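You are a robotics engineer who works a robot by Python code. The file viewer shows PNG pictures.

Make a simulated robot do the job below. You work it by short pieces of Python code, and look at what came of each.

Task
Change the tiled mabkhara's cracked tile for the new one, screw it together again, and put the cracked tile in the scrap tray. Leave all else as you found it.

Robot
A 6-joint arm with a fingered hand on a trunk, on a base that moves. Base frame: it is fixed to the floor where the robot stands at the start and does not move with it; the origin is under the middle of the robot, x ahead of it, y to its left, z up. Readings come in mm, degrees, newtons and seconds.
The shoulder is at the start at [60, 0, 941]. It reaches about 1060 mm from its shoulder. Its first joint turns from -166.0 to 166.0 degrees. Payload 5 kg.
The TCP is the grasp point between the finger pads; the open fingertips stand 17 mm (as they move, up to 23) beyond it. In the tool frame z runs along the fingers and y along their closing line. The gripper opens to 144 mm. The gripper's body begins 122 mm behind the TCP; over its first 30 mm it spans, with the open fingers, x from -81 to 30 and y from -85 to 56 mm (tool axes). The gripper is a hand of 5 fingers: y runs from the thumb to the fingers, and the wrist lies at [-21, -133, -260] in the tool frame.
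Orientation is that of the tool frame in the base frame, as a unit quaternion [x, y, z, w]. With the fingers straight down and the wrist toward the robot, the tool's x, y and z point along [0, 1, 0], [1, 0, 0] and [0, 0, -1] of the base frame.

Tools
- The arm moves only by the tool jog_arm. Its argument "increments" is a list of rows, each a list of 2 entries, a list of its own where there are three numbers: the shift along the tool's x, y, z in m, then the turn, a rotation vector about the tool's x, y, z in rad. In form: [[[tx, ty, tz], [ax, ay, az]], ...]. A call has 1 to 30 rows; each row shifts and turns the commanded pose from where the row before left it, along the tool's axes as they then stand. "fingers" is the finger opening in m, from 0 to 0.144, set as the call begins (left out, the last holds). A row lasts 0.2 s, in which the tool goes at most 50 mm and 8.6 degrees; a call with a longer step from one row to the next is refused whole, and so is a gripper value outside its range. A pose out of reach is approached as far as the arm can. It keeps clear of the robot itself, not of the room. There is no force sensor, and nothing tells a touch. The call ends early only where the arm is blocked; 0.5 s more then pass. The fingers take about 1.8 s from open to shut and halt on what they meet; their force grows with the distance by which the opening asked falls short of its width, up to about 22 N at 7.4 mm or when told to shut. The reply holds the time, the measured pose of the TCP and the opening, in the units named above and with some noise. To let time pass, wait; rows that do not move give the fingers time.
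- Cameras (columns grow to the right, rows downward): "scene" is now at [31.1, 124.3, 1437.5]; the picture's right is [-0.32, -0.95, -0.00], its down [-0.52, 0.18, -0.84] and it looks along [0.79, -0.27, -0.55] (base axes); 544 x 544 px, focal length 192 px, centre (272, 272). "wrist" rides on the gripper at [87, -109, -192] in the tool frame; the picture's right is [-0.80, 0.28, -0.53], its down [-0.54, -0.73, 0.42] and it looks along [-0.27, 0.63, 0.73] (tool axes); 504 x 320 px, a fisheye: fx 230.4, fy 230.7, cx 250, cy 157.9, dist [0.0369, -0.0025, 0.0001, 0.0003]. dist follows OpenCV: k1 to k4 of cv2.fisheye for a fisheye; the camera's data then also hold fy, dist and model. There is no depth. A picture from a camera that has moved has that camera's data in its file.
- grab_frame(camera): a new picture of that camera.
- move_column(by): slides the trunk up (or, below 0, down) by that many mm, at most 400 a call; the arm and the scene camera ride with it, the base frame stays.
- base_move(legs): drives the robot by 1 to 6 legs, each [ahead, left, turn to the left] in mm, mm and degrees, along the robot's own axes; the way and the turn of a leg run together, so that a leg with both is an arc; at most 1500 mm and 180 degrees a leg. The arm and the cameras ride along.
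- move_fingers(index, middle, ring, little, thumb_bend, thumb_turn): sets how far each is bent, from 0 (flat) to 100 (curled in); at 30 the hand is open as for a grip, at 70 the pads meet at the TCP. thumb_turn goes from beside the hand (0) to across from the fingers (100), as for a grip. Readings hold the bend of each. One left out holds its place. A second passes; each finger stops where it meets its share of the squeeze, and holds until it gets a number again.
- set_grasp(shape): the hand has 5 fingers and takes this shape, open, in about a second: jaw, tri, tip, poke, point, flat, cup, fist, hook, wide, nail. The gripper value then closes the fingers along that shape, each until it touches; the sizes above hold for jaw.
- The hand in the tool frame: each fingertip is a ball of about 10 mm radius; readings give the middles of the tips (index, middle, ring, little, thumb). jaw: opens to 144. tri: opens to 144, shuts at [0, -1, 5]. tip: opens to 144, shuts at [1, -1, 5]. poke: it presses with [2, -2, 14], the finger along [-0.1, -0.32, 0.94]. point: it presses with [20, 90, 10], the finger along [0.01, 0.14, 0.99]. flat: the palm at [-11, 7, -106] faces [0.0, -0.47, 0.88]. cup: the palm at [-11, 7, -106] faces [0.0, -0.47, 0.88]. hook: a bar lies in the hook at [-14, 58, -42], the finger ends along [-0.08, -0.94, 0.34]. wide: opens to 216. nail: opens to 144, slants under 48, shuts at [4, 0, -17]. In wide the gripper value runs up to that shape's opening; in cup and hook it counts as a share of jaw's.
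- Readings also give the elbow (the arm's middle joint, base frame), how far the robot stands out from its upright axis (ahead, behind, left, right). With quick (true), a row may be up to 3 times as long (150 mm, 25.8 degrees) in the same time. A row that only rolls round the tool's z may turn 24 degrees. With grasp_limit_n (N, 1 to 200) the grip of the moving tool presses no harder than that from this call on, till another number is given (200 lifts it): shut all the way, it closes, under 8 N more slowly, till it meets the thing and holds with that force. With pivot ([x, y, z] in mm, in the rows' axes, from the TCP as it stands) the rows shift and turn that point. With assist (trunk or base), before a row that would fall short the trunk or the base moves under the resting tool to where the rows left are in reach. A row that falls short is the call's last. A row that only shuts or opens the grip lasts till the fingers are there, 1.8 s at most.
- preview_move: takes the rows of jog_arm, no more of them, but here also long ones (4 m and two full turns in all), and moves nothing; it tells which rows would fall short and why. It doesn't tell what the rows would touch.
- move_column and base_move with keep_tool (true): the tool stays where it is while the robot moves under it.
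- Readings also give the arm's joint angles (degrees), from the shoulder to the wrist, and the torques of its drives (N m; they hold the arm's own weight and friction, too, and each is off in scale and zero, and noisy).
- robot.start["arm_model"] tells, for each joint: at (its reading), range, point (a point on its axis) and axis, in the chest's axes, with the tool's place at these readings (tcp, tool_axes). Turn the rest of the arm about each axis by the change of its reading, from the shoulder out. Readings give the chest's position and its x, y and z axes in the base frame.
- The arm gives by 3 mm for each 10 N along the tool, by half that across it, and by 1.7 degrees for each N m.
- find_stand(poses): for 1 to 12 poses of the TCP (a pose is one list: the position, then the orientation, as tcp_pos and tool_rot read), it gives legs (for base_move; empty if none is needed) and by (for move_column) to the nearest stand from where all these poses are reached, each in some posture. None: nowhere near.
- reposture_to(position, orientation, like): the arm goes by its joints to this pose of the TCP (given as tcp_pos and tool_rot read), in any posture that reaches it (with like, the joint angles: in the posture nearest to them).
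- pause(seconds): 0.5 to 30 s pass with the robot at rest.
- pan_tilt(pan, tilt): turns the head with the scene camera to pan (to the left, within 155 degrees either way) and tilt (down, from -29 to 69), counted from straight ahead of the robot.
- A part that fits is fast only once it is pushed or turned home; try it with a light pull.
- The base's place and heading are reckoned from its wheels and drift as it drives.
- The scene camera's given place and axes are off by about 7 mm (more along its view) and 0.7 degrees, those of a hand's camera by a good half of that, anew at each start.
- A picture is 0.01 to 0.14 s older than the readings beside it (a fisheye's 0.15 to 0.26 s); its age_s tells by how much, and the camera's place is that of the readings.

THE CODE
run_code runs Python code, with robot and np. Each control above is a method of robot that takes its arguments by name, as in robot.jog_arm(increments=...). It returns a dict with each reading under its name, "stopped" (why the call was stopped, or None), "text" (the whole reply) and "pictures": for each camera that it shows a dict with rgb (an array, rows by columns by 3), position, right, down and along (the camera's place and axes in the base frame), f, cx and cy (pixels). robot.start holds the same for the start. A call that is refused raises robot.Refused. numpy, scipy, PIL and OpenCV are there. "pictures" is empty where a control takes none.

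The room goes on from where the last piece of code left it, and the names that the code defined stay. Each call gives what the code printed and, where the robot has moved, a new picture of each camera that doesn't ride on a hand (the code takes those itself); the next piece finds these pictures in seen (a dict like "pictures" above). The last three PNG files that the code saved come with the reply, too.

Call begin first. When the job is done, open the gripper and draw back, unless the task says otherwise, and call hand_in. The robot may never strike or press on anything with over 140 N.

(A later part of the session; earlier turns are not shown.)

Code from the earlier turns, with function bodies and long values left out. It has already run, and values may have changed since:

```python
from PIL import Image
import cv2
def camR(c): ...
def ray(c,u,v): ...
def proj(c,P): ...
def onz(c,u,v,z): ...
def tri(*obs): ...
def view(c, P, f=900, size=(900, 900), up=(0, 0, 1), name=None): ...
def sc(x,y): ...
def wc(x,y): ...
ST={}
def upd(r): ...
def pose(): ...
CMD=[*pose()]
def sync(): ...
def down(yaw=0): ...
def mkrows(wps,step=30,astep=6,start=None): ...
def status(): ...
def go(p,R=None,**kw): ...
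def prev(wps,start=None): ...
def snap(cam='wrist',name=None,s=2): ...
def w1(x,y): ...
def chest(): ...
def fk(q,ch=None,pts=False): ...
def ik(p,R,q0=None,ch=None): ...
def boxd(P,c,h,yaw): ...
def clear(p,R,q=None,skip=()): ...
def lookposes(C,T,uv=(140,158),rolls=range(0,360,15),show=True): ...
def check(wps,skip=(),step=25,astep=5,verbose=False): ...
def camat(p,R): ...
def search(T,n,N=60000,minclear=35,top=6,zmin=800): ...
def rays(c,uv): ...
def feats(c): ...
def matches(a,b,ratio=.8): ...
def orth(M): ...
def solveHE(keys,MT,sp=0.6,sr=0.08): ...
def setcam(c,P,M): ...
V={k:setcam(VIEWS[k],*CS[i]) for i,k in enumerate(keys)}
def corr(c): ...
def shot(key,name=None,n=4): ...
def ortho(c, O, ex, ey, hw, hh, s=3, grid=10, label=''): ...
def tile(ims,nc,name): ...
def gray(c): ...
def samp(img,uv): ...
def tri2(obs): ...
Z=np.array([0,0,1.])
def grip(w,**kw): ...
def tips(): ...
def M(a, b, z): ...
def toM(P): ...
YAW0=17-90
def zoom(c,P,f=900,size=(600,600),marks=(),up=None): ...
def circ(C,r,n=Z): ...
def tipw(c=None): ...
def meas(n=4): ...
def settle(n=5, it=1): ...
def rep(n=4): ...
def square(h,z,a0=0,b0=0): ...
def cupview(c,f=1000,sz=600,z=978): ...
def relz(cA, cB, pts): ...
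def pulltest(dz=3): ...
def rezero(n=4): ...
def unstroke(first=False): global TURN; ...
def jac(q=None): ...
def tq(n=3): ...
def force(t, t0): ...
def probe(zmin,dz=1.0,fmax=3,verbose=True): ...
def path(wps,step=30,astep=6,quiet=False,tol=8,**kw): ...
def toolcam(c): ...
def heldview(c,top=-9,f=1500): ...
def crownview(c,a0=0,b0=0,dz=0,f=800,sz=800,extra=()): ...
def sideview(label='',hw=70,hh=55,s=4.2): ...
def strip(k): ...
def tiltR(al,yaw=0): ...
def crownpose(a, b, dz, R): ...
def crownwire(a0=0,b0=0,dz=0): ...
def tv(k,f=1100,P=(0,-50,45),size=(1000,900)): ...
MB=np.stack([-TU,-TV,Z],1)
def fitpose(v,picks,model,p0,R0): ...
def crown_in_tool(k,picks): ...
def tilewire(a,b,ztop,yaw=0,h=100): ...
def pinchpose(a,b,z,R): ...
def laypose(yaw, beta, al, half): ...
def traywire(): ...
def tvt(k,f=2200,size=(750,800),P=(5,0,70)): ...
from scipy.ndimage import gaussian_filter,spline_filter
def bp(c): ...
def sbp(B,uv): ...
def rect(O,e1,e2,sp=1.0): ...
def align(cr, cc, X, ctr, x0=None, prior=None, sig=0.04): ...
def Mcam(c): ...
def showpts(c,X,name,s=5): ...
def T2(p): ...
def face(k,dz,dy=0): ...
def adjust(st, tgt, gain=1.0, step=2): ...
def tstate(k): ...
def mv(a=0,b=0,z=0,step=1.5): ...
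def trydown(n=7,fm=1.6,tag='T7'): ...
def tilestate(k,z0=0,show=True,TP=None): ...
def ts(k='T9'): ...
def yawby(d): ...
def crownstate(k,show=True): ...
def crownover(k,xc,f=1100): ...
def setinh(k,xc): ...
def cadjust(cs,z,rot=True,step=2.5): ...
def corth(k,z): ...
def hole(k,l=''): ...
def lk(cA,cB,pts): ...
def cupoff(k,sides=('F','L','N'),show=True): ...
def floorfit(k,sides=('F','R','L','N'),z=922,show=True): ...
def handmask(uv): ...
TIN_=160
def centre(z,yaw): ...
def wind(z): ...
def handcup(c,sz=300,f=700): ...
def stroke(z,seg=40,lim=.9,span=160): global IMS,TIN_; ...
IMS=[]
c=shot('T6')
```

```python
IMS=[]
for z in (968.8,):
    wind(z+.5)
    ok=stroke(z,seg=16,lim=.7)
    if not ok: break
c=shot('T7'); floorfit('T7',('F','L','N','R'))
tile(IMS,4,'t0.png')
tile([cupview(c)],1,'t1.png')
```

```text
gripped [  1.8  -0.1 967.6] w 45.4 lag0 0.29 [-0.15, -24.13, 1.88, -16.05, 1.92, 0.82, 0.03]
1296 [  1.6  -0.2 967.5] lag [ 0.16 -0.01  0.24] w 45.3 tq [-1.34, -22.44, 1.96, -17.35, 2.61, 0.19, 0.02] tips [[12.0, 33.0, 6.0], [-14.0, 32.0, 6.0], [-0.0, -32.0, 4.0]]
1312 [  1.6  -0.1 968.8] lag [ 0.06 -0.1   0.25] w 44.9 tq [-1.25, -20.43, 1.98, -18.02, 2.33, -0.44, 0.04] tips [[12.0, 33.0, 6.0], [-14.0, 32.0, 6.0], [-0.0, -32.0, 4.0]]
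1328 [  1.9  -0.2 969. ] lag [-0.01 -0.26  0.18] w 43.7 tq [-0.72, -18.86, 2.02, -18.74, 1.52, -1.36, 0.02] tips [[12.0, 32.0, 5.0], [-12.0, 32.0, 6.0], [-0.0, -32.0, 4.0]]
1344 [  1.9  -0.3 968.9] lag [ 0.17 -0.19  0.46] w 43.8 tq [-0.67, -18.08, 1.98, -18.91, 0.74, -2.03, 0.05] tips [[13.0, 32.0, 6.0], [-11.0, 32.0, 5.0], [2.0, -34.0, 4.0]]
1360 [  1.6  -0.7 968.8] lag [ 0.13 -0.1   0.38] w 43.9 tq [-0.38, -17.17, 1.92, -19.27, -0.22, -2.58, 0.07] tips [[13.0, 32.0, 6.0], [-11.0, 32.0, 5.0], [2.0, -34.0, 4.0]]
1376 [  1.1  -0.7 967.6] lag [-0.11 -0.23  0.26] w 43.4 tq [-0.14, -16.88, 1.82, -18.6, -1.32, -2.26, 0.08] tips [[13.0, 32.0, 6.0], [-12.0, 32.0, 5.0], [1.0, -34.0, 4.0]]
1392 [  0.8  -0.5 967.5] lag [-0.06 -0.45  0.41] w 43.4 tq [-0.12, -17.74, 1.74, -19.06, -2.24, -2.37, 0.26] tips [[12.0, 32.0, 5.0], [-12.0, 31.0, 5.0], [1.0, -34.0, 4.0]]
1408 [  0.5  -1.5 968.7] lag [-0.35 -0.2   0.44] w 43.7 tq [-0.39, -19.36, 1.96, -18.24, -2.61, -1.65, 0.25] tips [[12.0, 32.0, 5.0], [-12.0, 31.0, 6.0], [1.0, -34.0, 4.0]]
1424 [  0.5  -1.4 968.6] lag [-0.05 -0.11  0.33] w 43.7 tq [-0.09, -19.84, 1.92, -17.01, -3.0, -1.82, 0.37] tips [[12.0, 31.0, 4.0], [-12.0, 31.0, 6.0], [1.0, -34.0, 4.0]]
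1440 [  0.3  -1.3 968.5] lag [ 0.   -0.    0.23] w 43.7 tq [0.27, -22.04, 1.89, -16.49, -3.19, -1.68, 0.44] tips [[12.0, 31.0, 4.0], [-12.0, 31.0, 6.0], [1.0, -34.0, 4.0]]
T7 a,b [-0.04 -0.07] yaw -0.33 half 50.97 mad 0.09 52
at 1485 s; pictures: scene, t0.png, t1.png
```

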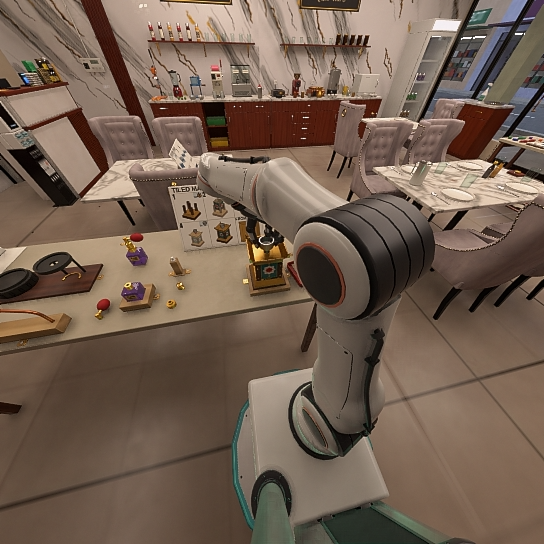

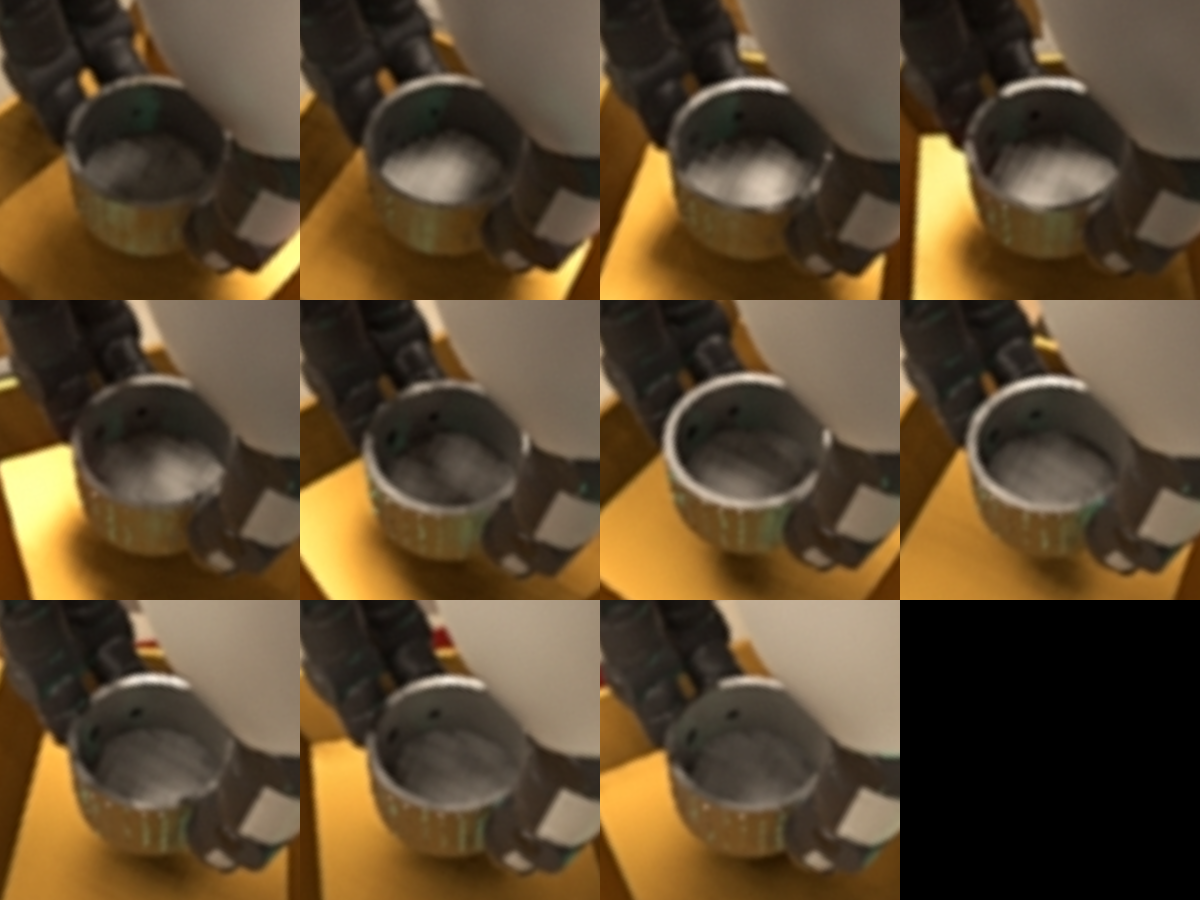

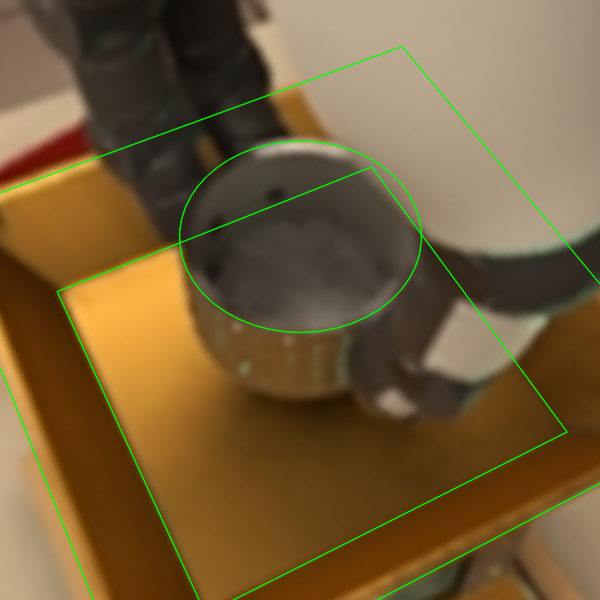

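```python
for k in ['C2','F0']:
    c=V[k]; print(k,toM(c['tcp']),np.degrees((c['R']*down(YAW0).inv()).as_rotvec()),toM(c['position']))
print([k for k in V])
grip(72)
go(M(0.3,0.3,970),down(YAW0),step=5,astep=8,quiet=True)
c=shot('T8')
tile([cupview(c)],1,'t1.png')
```

```text
C2 [ 112.34  -92.65 1030.  ] [-0.32 -0.16 -2.05] [  25.23 -200.23 1216.16]
F0 [ 108.75 -109.85 1019.7 ] [-0.24  0.08  0.02] [  25.55 -220.11 1205.58]
['W2', 'W3', 'W4', 'W5', 'C0', 'C1', 'C2', 'C3', 'C4', 'C5', 'C6', 'D0', 'D1', 'D2', 'D3', 'E0', 'E1', 'E2', 'E3', 'pa', 'pb', 'E4', 'E5', 'F0', 'G0', 'G1', 'H0', 'H1', 'H2', 'I170', 'I140', 'J0', 'J1', 'J2', 'J3', 'J4', 'J5', 'K0', 'K1', 'K2', 'K3', 'K4', 'K5', 'L0', 'L1', 'L2', 'L3', 'L4', 'L5', 'N0', 'N1', 'N2', 'N3', 'N4', 'O0', 'O1', 'O1b', 'O2', 'O3', 'P53', 'P75', 'P83', 'P91', 'P101', 'Q0', 'Q1', 'Q2', 'Q3', 'Q4', 'Q5', 'R0', 'R1', 'R2', 'R3', 'R4', 'S0', 'S1', 'S2', 'T0', 'T1', 'T2', 'T3', 'T4', 'T5', 'T6', 'T7', 'T8', 'T9', 'U0', 'U1', 'V0', 'V1', 'V2', 'X0', 'X1', 'Y0', 'Y1', 'Z0', 'Z1', 'Z2', 'Z3', 'Z4', 'Z5', 'Z6', 'AA0', 'AA1', 'AB0', 'AB1', 'AB2', 'AB3', 'AB4', 'AC0', 'AC1', 'AC2', 'AC3', 'AC4', 'AD0', 'held', 'AD1', 'AD2', 'AD3', 'AE0', 'AE1', 'tmp']
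at 1490 s; pictures: scene, t1.png
```

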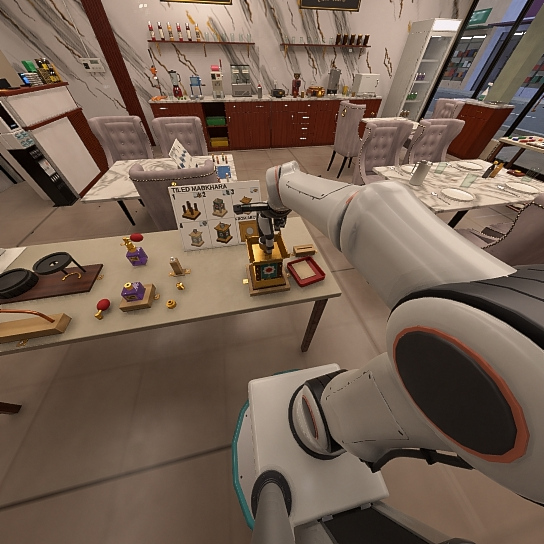

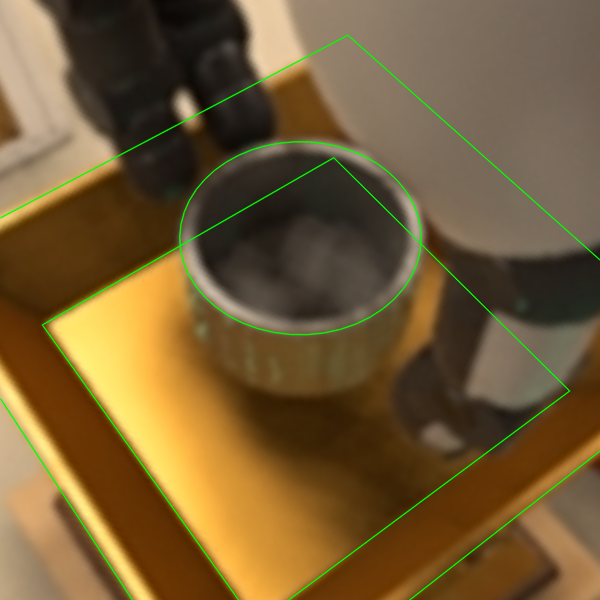

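```python
def cupfloor(c,z=957):
    im=ortho(c,M(0,0,z),MB[:,0] if False else M(1,0,0)-M(0,0,0),M(0,1,0)-M(0,0,0),30,30,5,0)
    g=im.astype(float); g=(g-gaussian_filter(g,(25,25,0)))*3+128
    return np.clip(g,0,255).astype(np.uint8)
IMS=[]
go(M(0.3,0.3,969),down(YAW0+80),step=5,astep=8,quiet=True)
ok=stroke(968.5,seg=10,lim=.7,span=160)
c=shot('TT9'); floorfit('TT9',('F','L','N','R'))
tile(IMS,5,'t0.png')
tile([cupview(c)],1,'t1.png')
```

```text
gripped [ -0.2   1.1 968.1] w 44.8 lag0 -0.35 [-1.83, -24.18, 2.0, -16.17, 2.65, 1.35, 0.12]
1450 [ -0.4   1.  968.3] lag [-0.32  0.01  0.08] w 44.5 tq [-2.03, -24.63, 2.01, -17.85, 3.2, 1.05, 0.13] tips [[13.0, 31.0, 5.0], [-11.0, 31.0, 6.0], [0.0, -35.0, 4.0]]
1460 [  0.1   1.2 968.5] lag [-0.32  0.04  0.09] w 44.4 tq [-0.58, -24.8, 1.91, -19.26, 2.69, 0.45, 0.09] tips [[12.0, 31.0, 5.0], [-12.0, 31.0, 6.0], [2.0, -35.0, 4.0]]
1470 [ -0.2   1.  968.4] lag [ 0.06 -0.1  -0.26] w 43.9 tq [-0.28, -22.46, 1.81, -19.5, 2.31, -0.52, 0.05] tips [[12.0, 31.0, 5.0], [-12.0, 31.0, 6.0], [-0.0, -36.0, 4.0]]
1480 [ -0.6   1.  968.4] lag [-0.26 -0.01  0.13] w 43.9 tq [-1.77, -20.89, 1.89, -20.0, 2.68, -0.52, 0.18] tips [[12.0, 30.0, 5.0], [-12.0, 31.0, 6.0], [-1.0, -36.0, 4.0]]
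1490 [ -1.5   0.2 968.3] lag [-0.15  0.06  0.13] w 43.2 tq [-2.39, -21.01, 1.83, -21.24, 2.62, -1.0, 0.39] tips [[12.0, 30.0, 5.0], [-12.0, 31.0, 6.0], [-1.0, -36.0, 4.0]]
1500 [ -1.2   0.4 968.2] lag [-0.15  0.07  0.09] w 43.2 tq [-2.88, -19.59, 1.96, -20.24, 2.11, -1.51, 0.46] tips [[12.0, 30.0, 5.0], [-12.0, 31.0, 6.0], [-0.0, -36.0, 4.0]]
1510 [ -0.5   1.6 967.8] lag [-0.11 -0.03  0.29] w 43.2 tq [-2.6, -19.31, 1.92, -19.69, 1.31, -1.75, 0.46] tips [[12.0, 30.0, 5.0], [-12.0, 31.0, 6.0], [0.0, -36.0, 4.0]]
1520 [ -0.6   1.7 968.1] lag [-0.11 -0.02  0.49] w 42.8 tq [-1.4, -19.48, 1.85, -20.62, 0.08, -2.9, 0.44] tips [[12.0, 30.0, 5.0], [-12.0, 31.0, 6.0], [2.0, -35.0, 4.0]]
RESIST
TT9 a,b [-0.74 -1.67] yaw -1.65 half 51.16 mad 0.07 50
at 1523 s; pictures: scene, t0.png, t1.png
```

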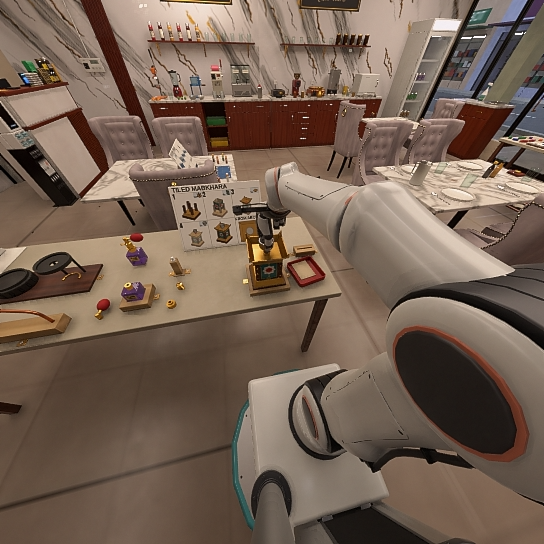

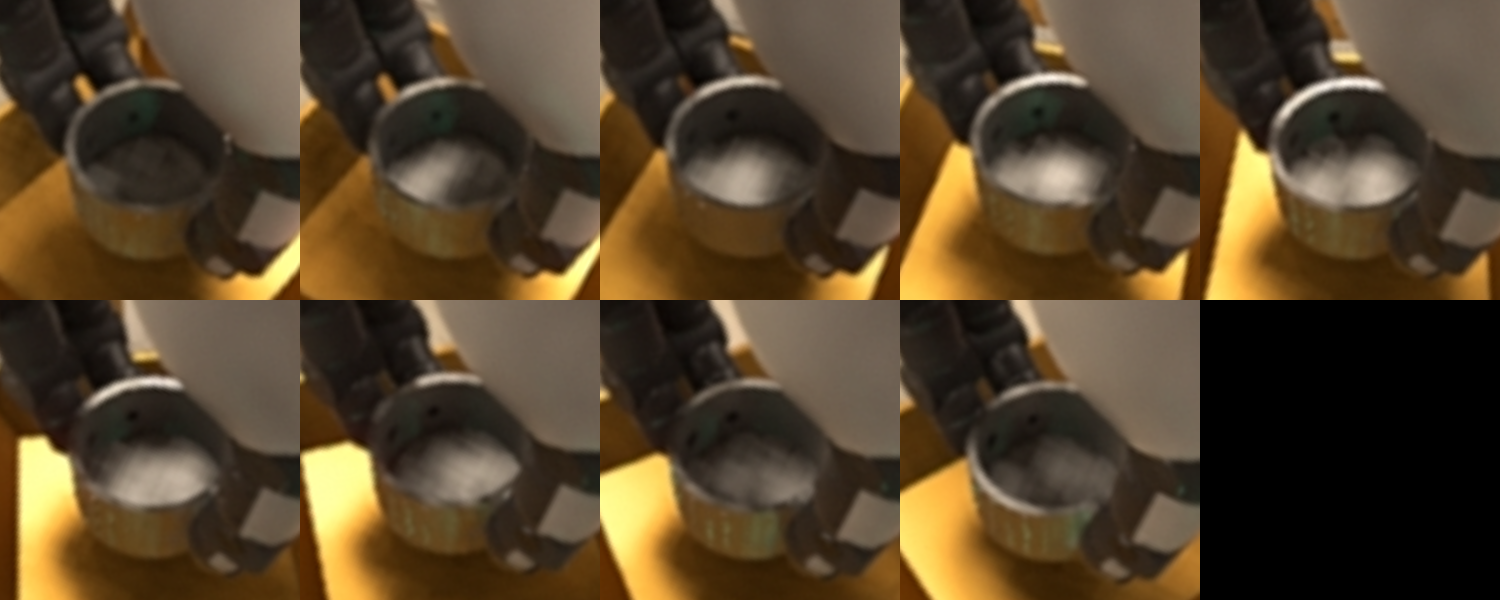

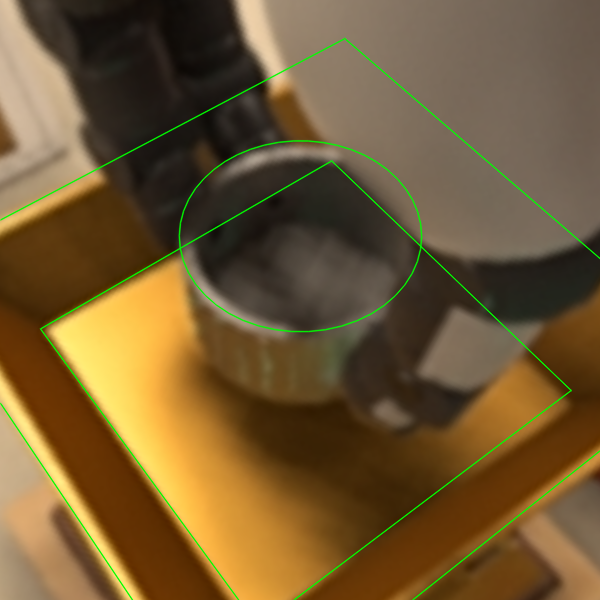

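```python
floorfit('T8',('F','L','N','R'))
for i in range(2):
    c=shot('TT10'); floorfit('TT10',('F','L','N','R'))
rep(8)
EA=M(1,0,0)-M(0,0,0);EB=M(0,1,0)-M(0,0,0)
ims=[zoom(V[k],M(0,0,880),500,(700,700),[square(72,945),square(51,922),square(75,790)]) for k in('T8','TT10')]
tile(ims,2,'t1.png')
sc=snap('scene')
```

```text
T8 a,b [ 0.41 -0.04] yaw -0.15 half 51.31 mad 0.07 53
TT10 a,b [-0.66 -1.65] yaw -1.67 half 51.19 mad 0.06 50
TT10 a,b [-0.7  -0.16] yaw -1.58 half 51.43 mad 0.09 51
M [ -0.58   1.68 968.1 ] err(a,b,z) [-0.88  1.38 -0.07] rot [-0.05 -0.07  0.19] w 42.4 tips [[11.7, 29.5, 5.2], [-11.9, 31.1, 6.1], [1.6, -34.8, 4.2]] tq [-0.86, -19.09, 2.04, -20.86, -0.02, -2.88, 0.29]
at 1528 s; pictures: scene, t1.png
```

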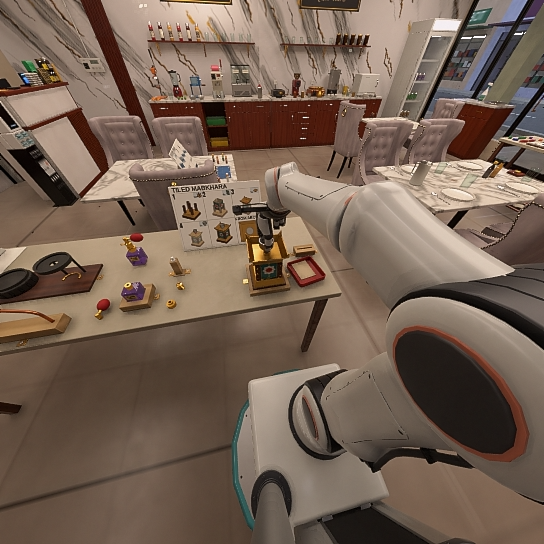

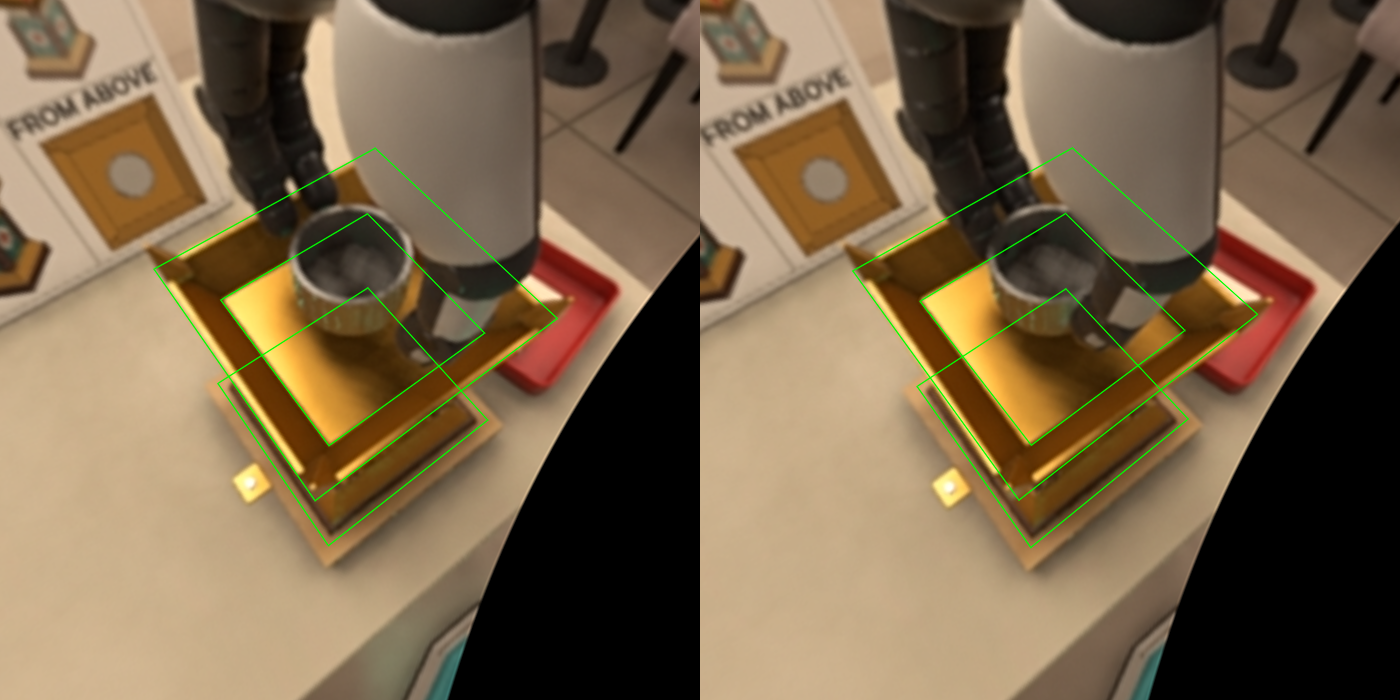

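```python
ims=[ortho(V[k],M(0,0,785),EA,EB,100,100,4,10,k) for k in('T8','TT10')]
tile(ims,2,'t1.png')
```

```text
at 1528 s; pictures: t1.png
```

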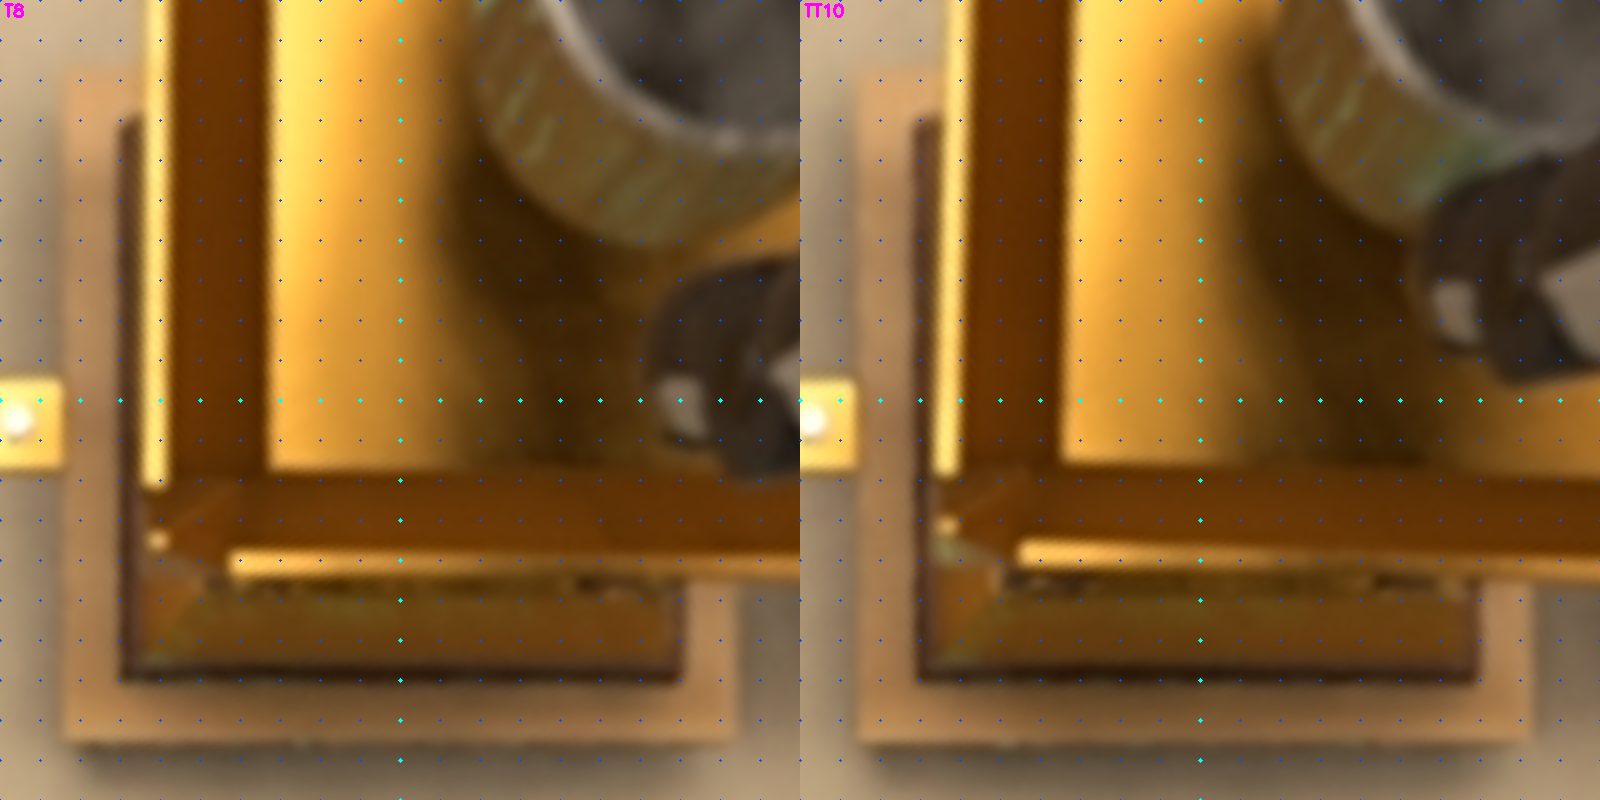

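```python
for k in ['C2','C3','C4','C5','C6','D0','D1','D2','D3','E0','E1','E2','E3','E4','E5','F0']:
    try:
        print(toM(V[k]['tcp']).round(0),round(np.degrees((V[k]['R']*down(YAW0).inv()).as_rotvec())[2]),end=' '); floorfit(k,('F','L','N','R'))
    except Exception as e: print(k,e)
YC=YAW0
def tstep(d,z=968.0):
    global YC,TIN_
    YC-=d;TIN_+=d
    go(M(0.3,0.3,z),down(YC),step=2,astep=2,quiet=True)
    p,R=meas(5); lag=np.degrees((R*CMD[1].inv()).as_rotvec()); t=tq(3)
    shot('tmp'); x=floorfit('tmp',show=False)
    print(TIN_,toM(p).round(1),'lag',lag.round(2),'crown',x[:2].round(1),round(np.degrees(x[2]),2),'tq',np.round(t,2),'tips',ST['ft'][[0,1,4]].round(0).tolist())
    return lag[2],np.degrees(x[2])
tstep(3)
```

```text
[ 112.  -93. 1030.] -2 C2 a,b [-0.43  0.32] yaw -0.02 half 51.87 mad 0.11 92
[  88.   37. 1031.] -2 C3 a,b [-0.28 -0.06] yaw -0.04 half 51.57 mad 0.09 92
[  89.  -79. 1030.] -47 C4 a,b [-0.88  0.08] yaw -0.04 half 51.51 mad 0.09 92
[ -10. -133. 1030.] -47 C5 a,b [-0.37  0.3 ] yaw -0.16 half 51.43 mad 0.14 92
[ -33.  -94. 1029.] -77 C6 a,b [-0.37  0.57] yaw -0.1 half 51.34 mad 0.11 92
[ 123. -103. 1079.] -27 D0 a,b [-1.08 -0.23] yaw -0.08 half 51.78 mad 0.23 92
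[301. 170. 960.] 0 D1 matmul: Input operand 1 has a mismatch in its core dimension 0, with gufunc signature (n?,k),(k,m?)->(n?,m?) (size 4 is different from 0)
[291. 120. 931.] 25 D2 a,b [-1.83  2.55] yaw 0.03 half 49.46 mad 0.08 60
[291. 111. 941.] -30 D3 matmul: Input operand 1 has a mismatch in its core dimension 0, with gufunc signature (n?,k),(k,m?)->(n?,m?) (size 4 is different from 0)
[ -1.  -2. 997.] -75 E0 a,b [-0.4   1.26] yaw 0.41 half 50.86 mad 0.05 54
[ -0.   2. 968.] -75 E1 a,b [-0.65  0.5 ] yaw 0.18 half 51.12 mad 0.07 51
[  0.  -0. 970.] 75 E2 a,b [ 1.41 -0.6 ] yaw 0.75 half 50.92 mad 0.09 46
[  0.   1. 970.] 75 E3 a,b [-0.27 -0.8 ] yaw 0.75 half 50.41 mad 0.13 47
[  1.   0. 970.] 75 E4 a,b [1.86 0.34] yaw 0.74 half 50.53 mad 0.15 47
[  1.  -2. 968.] 0 E5 a,b [ 0.46 -0.75] yaw 0.39 half 51.44 mad 0.07 49
[ 109. -110. 1020.] 0 F0 a,b [0.93 0.97] yaw -0.06 half 51.63 mad 0.1 92
1523 [ -0.3   1.5 968. ] lag [-0.22  0.09  0.57] crown [1.8 0.2] -1.75 tq [ -1.11 -19.18 -20.69  -0.01  -2.64   0.43] tips [[12.0, 30.0, 5.0], [-12.0, 31.0, 6.0], [-1.0, -35.0, 4.0]]
at 1534 s; pictures: scene
```

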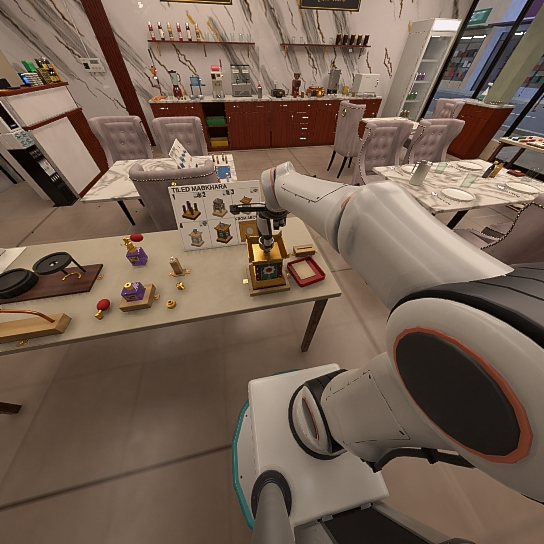

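```python
for i in range(6):
    l,y=tstep(4)
    if l>1.3 or y<-2.6: break
```

```text
1527 [ -0.4   1.4 967.9] lag [-0.12  0.1   0.21] crown [ 0.5 -0.6] -1.85 tq [ -2.41 -19.27 -20.32   0.24  -2.26   0.54] tips [[12.0, 30.0, 5.0], [-12.0, 31.0, 6.0], [0.0, -35.0, 4.0]]
1531 [ -0.3   1.7 968.2] lag [0.1  0.35 0.54] crown [-0.6  0.1] -1.83 tq [ -1.9  -18.83 -20.01  -0.31  -2.47   0.5 ] tips [[12.0, 30.0, 5.0], [-12.0, 31.0, 6.0], [0.0, -34.0, 4.0]]
1535 [ -0.3   1.3 968.1] lag [-0.23 -0.23  0.52] crown [ 0.6 -0.4] -2.05 tq [ -0.85 -17.42 -17.83  -0.71  -1.42   0.32] tips [[12.0, 30.0, 6.0], [-13.0, 32.0, 6.0], [-0.0, -34.0, 4.0]]
1539 [ -0.1   1.4 968.2] lag [ 0.11 -0.23  0.6 ] crown [-0.3 -1.2] -1.97 tq [ -1.1  -18.9  -19.1   -0.89  -1.63   0.42] tips [[13.0, 30.0, 5.0], [-12.0, 32.0, 6.0], [1.0, -36.0, 4.0]]
1543 [ -0.3   1.1 968.6] lag [-0.27 -0.28  0.7 ] crown [-0.8 -2.6] -2.38 tq [  0.62 -19.37 -20.07  -1.97  -2.07   0.39] tips [[13.0, 30.0, 5.0], [-12.0, 32.0, 6.0], [1.0, -36.0, 4.0]]
1547 [ -0.7   1.2 968.5] lag [-0.17 -0.05  0.71] crown [-2.  -1.2] -2.38 tq [  1.27 -18.34 -18.07  -2.17  -1.21   0.27] tips [[12.0, 30.0, 6.0], [-12.0, 32.0, 6.0], [0.0, -36.0, 4.0]]
at 1566 s; pictures: scene
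```

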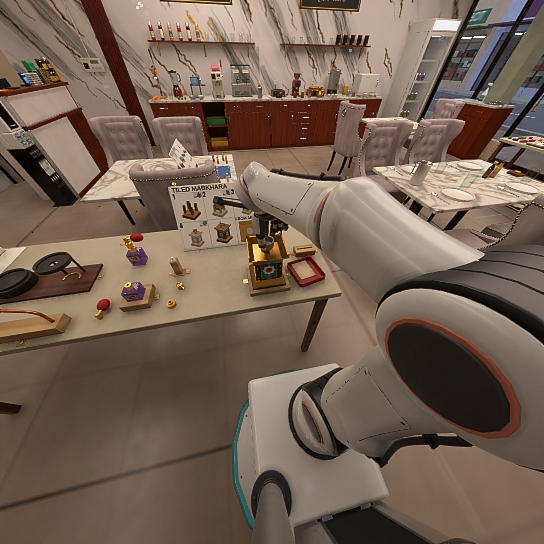

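```python
def cuptex(c,z=960,hw=30,s=7):
    im=ortho(c,M(0,0,z),EA,EB,hw,hw,s,0)
    g=np.log(im.astype(float).mean(2)+10); g=(g-gaussian_filter(g,20))*500+128
    return np.repeat(np.clip(g,0,255).astype(np.uint8)[...,None],3,2)
shot('TU0',n=10)
for i in range(3):
    l,y=tstep(4)
    if l>1.3 or y<-3.0: break
shot('TU1',n=10)
ims=[zoom(V[k],M(0,0,965),2000,(600,600)) for k in('TU0','TU1')]
tile(ims,2,'t0.png')
tile([cuptex(V[k]) for k in('TU0','TU1','T8','E0','C2','C4')],3,'t1.png')
```

```text
1551 [ -2.1   1.1 969.3] lag [-0.12 -0.08  0.67] crown [-0.3 -1.3] -2.23 tq [  0.77 -19.78 -20.    -2.47  -1.87   0.46] tips [[11.0, 30.0, 6.0], [-12.0, 32.0, 6.0], [0.0, -36.0, 4.0]]
1555 [ -2.    1.1 969.1] lag [-0.23  0.04  0.51] crown [-1.1 -0.4] -2.35 tq [ -0.09 -18.84 -18.68  -2.05  -1.44   0.53] tips [[12.0, 30.0, 5.0], [-12.0, 32.0, 6.0], [0.0, -36.0, 4.0]]
1559 [ -2.    1.1 969.3] lag [-0.13 -0.09  0.57] crown [-0.4 -0.7] -2.34 tq [  0.2  -20.38 -19.66  -2.49  -1.47   0.56] tips [[12.0, 30.0, 5.0], [-12.0, 32.0, 6.0], [0.0, -35.0, 4.0]]
at 1583 s; pictures: scene, t0.png, t1.png
```

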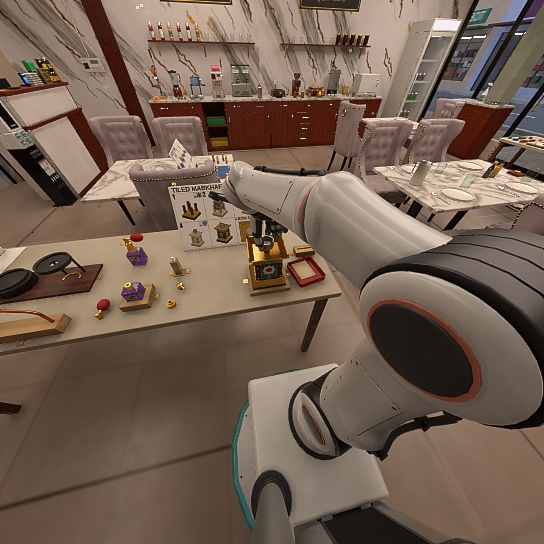

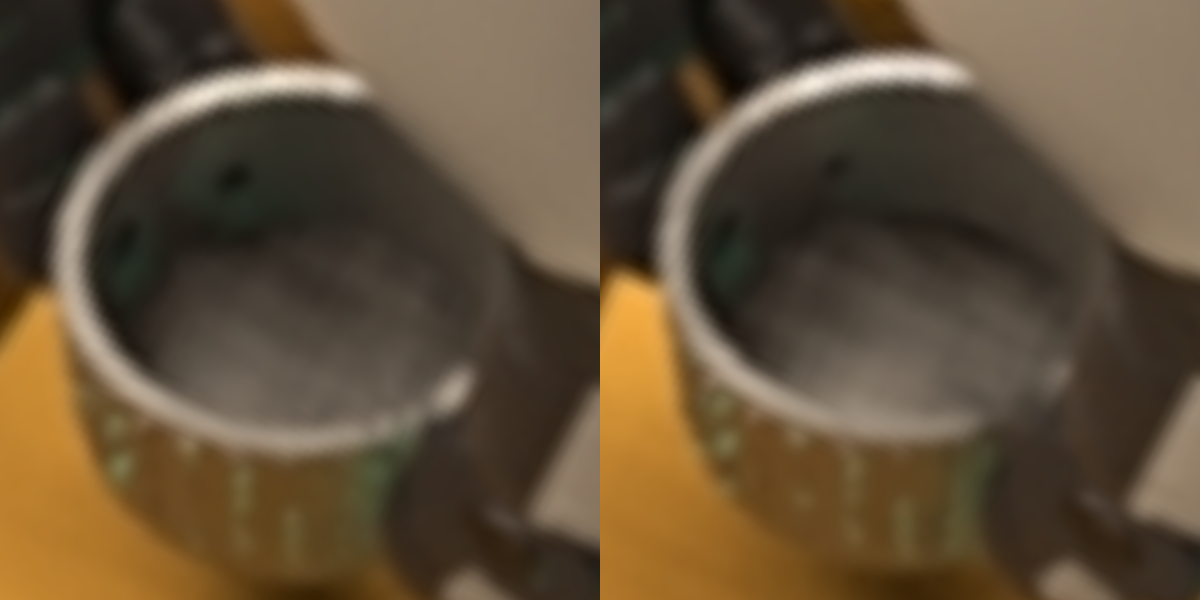

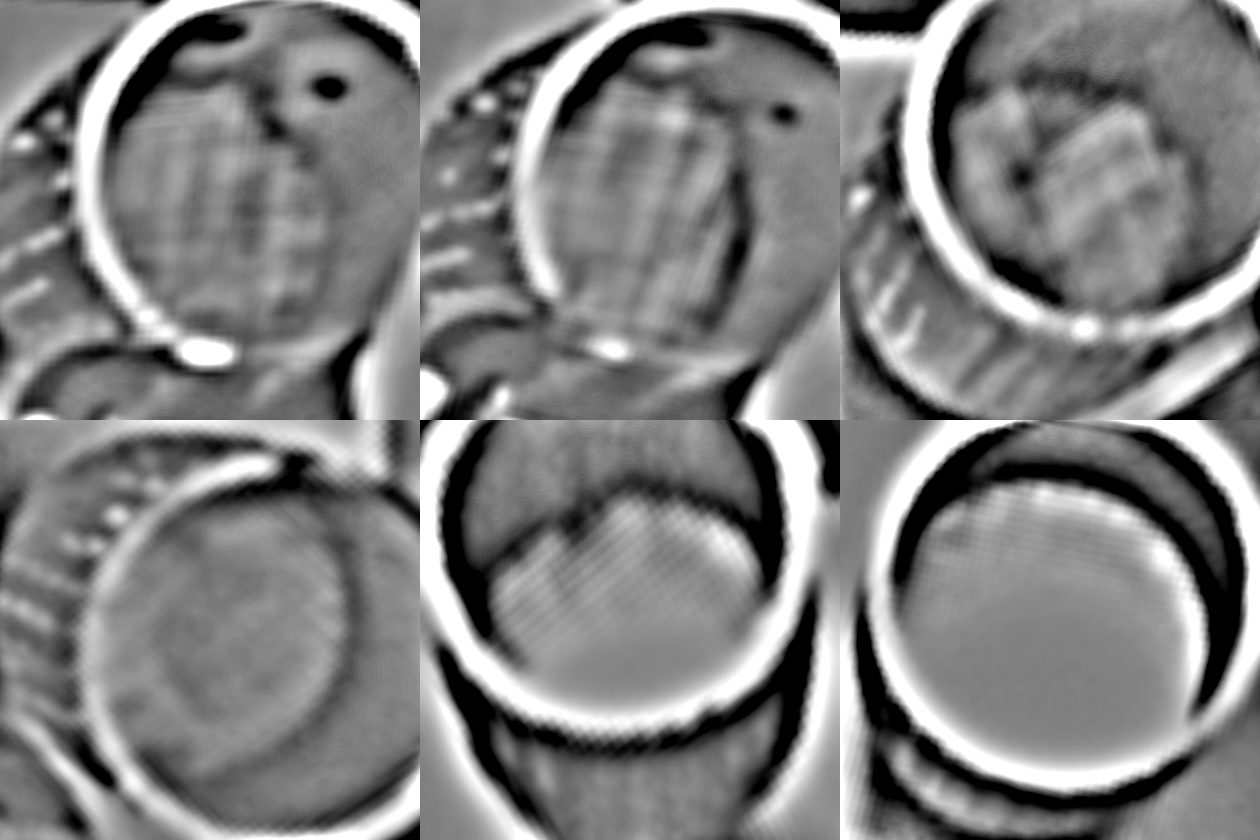

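```python
def ribs(c,yaw,cx=0,cy=0):
    # unwrap the cup wall, angle relative to the hand
    cam=toM(c['position']); a0=np.arctan2(cam[1],cam[0])
    th=a0+np.radians(np.arange(-70,35,.15)); zz=np.arange(975,950,-.3)
    P=np.array([[M(cx+26*np.cos(t),cy+26*np.sin(t),z) for t in th] for z in zz])
    m=proj(c,P).astype(np.float32); im=cv2.remap(c['rgb'],m[...,0],m[...,1],cv2.INTER_CUBIC)
    g=im[...,1].astype(float); g=(g-gaussian_filter(g,(10,40)))*8+128
    return np.repeat(np.clip(g,0,255).astype(np.uint8)[...,None],3,2)
R_=[]
def addrib():
    c=shot('tmp',n=8); x=floorfit('tmp',show=False); R_.append(ribs(c,YC,x[0],x[1]))
addrib()
for i in range(7):
    l,y=tstep(2.5); addrib()
    if l>1.3 or y<-3.0: break
Image.fromarray(np.vstack(R_)).save('t1.png')
```

```text
1561.5 [ -1.8   1.2 969.3] lag [-0.14 -0.09  1.07] crown [0.1 0.5] -2.45 tq [  0.63 -19.9  -18.92  -2.69  -1.28   0.53] tips [[12.0, 30.0, 5.0], [-12.0, 32.0, 6.0], [0.0, -35.0, 4.0]]
1564.0 [  0.4   2.1 968.9] lag [-0.31  0.19  0.65] crown [-0.5 -0.5] -2.27 tq [ -0.51 -20.27 -19.36  -2.39  -1.49   0.61] tips [[12.0, 30.0, 5.0], [-12.0, 32.0, 6.0], [0.0, -35.0, 4.0]]
1566.5 [  0.3   1.2 967.8] lag [-0.3   0.2   0.79] crown [0.7 0.2] -2.39 tq [ -0.25 -17.86 -16.78  -1.95  -0.91   0.55] tips [[12.0, 30.0, 6.0], [-13.0, 31.0, 6.0], [1.0, -35.0, 4.0]]
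1569.0 [  0.2   1.5 967.8] lag [-0.33  0.09  0.98] crown [-0.3  0.1] -2.5 tq [ -0.21 -18.1  -16.55  -2.06  -0.94   0.56] tips [[12.0, 30.0, 6.0], [-13.0, 31.0, 6.0], [0.0, -35.0, 4.0]]
1571.5 [  0.2   1.6 968. ] lag [-0.08  0.14  1.15] crown [0.1 1.3] -2.47 tq [ -1.29 -19.77 -18.17  -1.99  -1.27   0.68] tips [[12.0, 30.0, 6.0], [-12.0, 30.0, 6.0], [0.0, -35.0, 4.0]]
1574.0 [  0.3   1.7 967.8] lag [-0.11  0.04  0.89] crown [ 1.  -0.8] -2.55 tq [ -0.06 -20.08 -17.68  -2.48  -1.01   0.71] tips [[13.0, 29.0, 5.0], [-12.0, 30.0, 6.0], [1.0, -36.0, 4.0]]
1576.5 [  0.1   1.9 967.7] lag [-0.36  0.01  0.98] crown [ 0.1 -0.5] -2.51 tq [ -0.49 -20.31 -17.7   -2.46  -1.05   0.71] tips [[13.0, 29.0, 5.0], [-12.0, 30.0, 6.0], [1.0, -35.0, 4.0]]
at 1626 s; pictures: scene, t1.png
```

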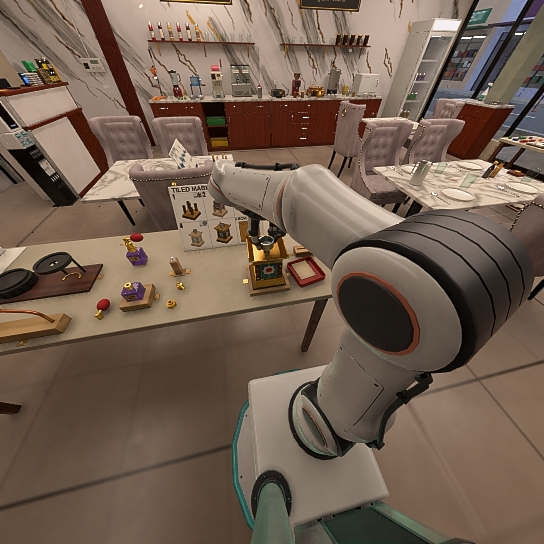

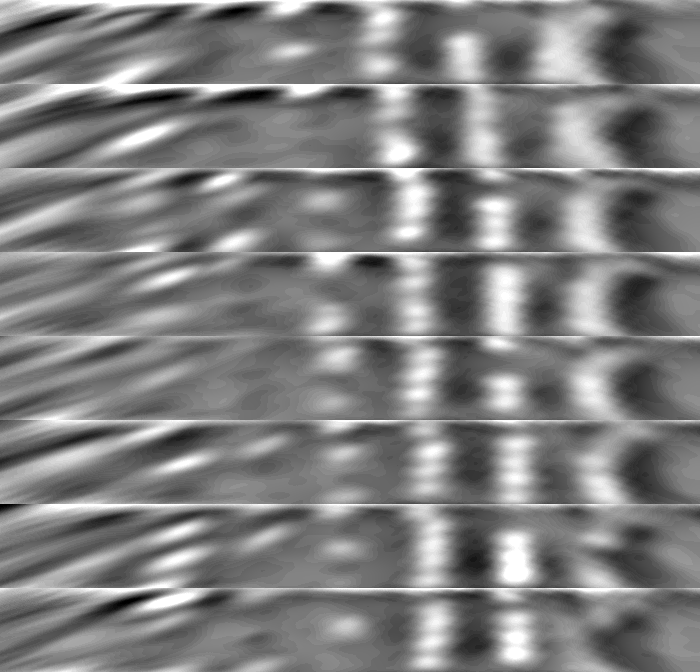

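```python
R_=R_[-1:]
for i in range(6):
    l,y=tstep(3); addrib()
    if l>1.4 or y<-3.0: break
Image.fromarray(np.vstack(R_)).save('t1.png')
```

```text
1579.5 [ -0.1   1.9 967.9] lag [-0.39  0.27  1.17] crown [-0.1 -0.3] -2.56 tq [ -0.38 -20.75 -17.51  -2.44  -0.93   0.72] tips [[13.0, 29.0, 5.0], [-12.0, 30.0, 6.0], [-1.0, -35.0, 4.0]]
1582.5 [ -0.    1.8 968. ] lag [-0.51 -0.03  0.94] crown [-0.2 -1.2] -2.52 tq [ -1.53 -21.12 -17.86  -2.08  -1.04   0.8 ] tips [[13.0, 29.0, 5.0], [-12.0, 30.0, 6.0], [2.0, -35.0, 5.0]]
1585.5 [ -0.1   2.2 968. ] lag [-0.36  0.04  1.21] crown [ 0.1 -0.5] -2.51 tq [ -0.02 -21.37 -17.48  -2.69  -0.87   0.79] tips [[13.0, 29.0, 5.0], [-12.0, 30.0, 6.0], [0.0, -35.0, 4.0]]
1588.5 [  0.1   2.  967.8] lag [-0.52  0.07  1.34] crown [-1.1 -0.2] -2.56 tq [ -0.19 -20.09 -15.91  -2.2   -0.48   0.69] tips [[13.0, 29.0, 5.0], [-12.0, 30.0, 6.0], [2.0, -35.0, 4.0]]
1591.5 [  0.    2.1 968. ] lag [-0.46  0.11  1.27] crown [-0.2  0.7] -2.62 tq [ -0.7  -21.85 -16.25  -2.06  -0.09   0.65] tips [[13.0, 29.0, 5.0], [-12.0, 30.0, 6.0], [-0.0, -35.0, 4.0]]
1594.5 [ -0.    2.1 967.9] lag [-0.41 -0.04  1.29] crown [ 0.3 -0.9] -2.68 tq [ -1.16 -22.13 -15.98  -1.72   0.04   0.66] tips [[13.0, 29.0, 5.0], [-12.0, 31.0, 6.0], [-0.0, -35.0, 4.0]]
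at 1661 s; pictures: scene, t1.png
```

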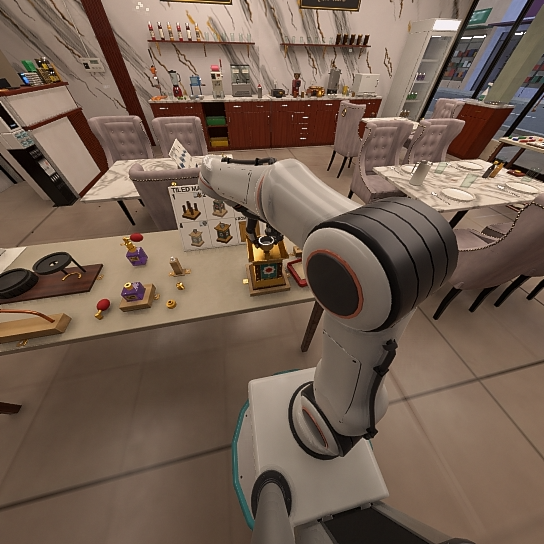

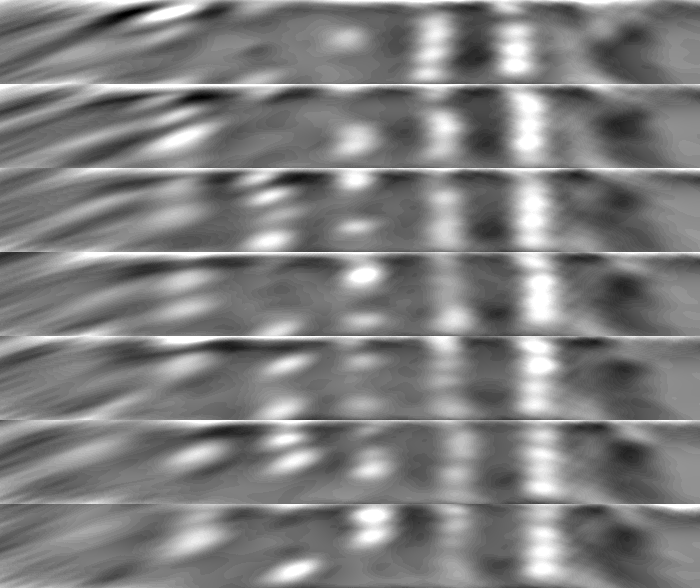

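```python
p0,R0=meas(6)
grip(72)
p1,R1=meas(6); print('spring back',np.degrees((R1*R0.inv()).as_rotvec()).round(2),(p1-p0).round(1))
CMD[0],CMD[1]=p1,R1
go(M(0.3,0.3,1025),down(YC),step=10,quiet=True)
go(M(0.3,0.3,1030),down(YAW0),step=10,astep=8,quiet=True)
go(V['C2']['tcp'],V['C2']['R'],step=20,quiet=True)
rep(2)
c=shot('FIN0',n=8); floorfit('FIN0'); floorfit('C2')
ims=[zoom(V[k],M(0,0,890),900,(700,800)) for k in('C2','FIN0')]
tile(ims,2,'t0.png')
ims=[ortho(V[k],M(0,0,955),EA,Z,45,35,8,5,k) for k in('C2','FIN0')]
tile(ims,2,'t1.png')
```

```text
spring back [-0.11 -0.21 -1.28] [-0.8  2.1 -0.3]
M [ 111.7   -90.99 1031.3 ] err(a,b,z) [-0.64  1.66  1.3 ] rot [0.33 0.16 0.11] w 72.0 tips [[11.8, 46.1, 5.7], [-11.6, 45.6, 5.3], [-0.1, -48.8, 4.6]] tq [-1.4, -10.64, 1.89, -18.25, 0.69, -1.73, 0.08]
FIN0 a,b [ 0.28 -0.8 ] yaw -2.58 half 52.03 mad 0.14 92
C2 a,b [-0.43  0.32] yaw -0.02 half 51.87 mad 0.11 92
at 1677 s; pictures: scene, t0.png, t1.png
```

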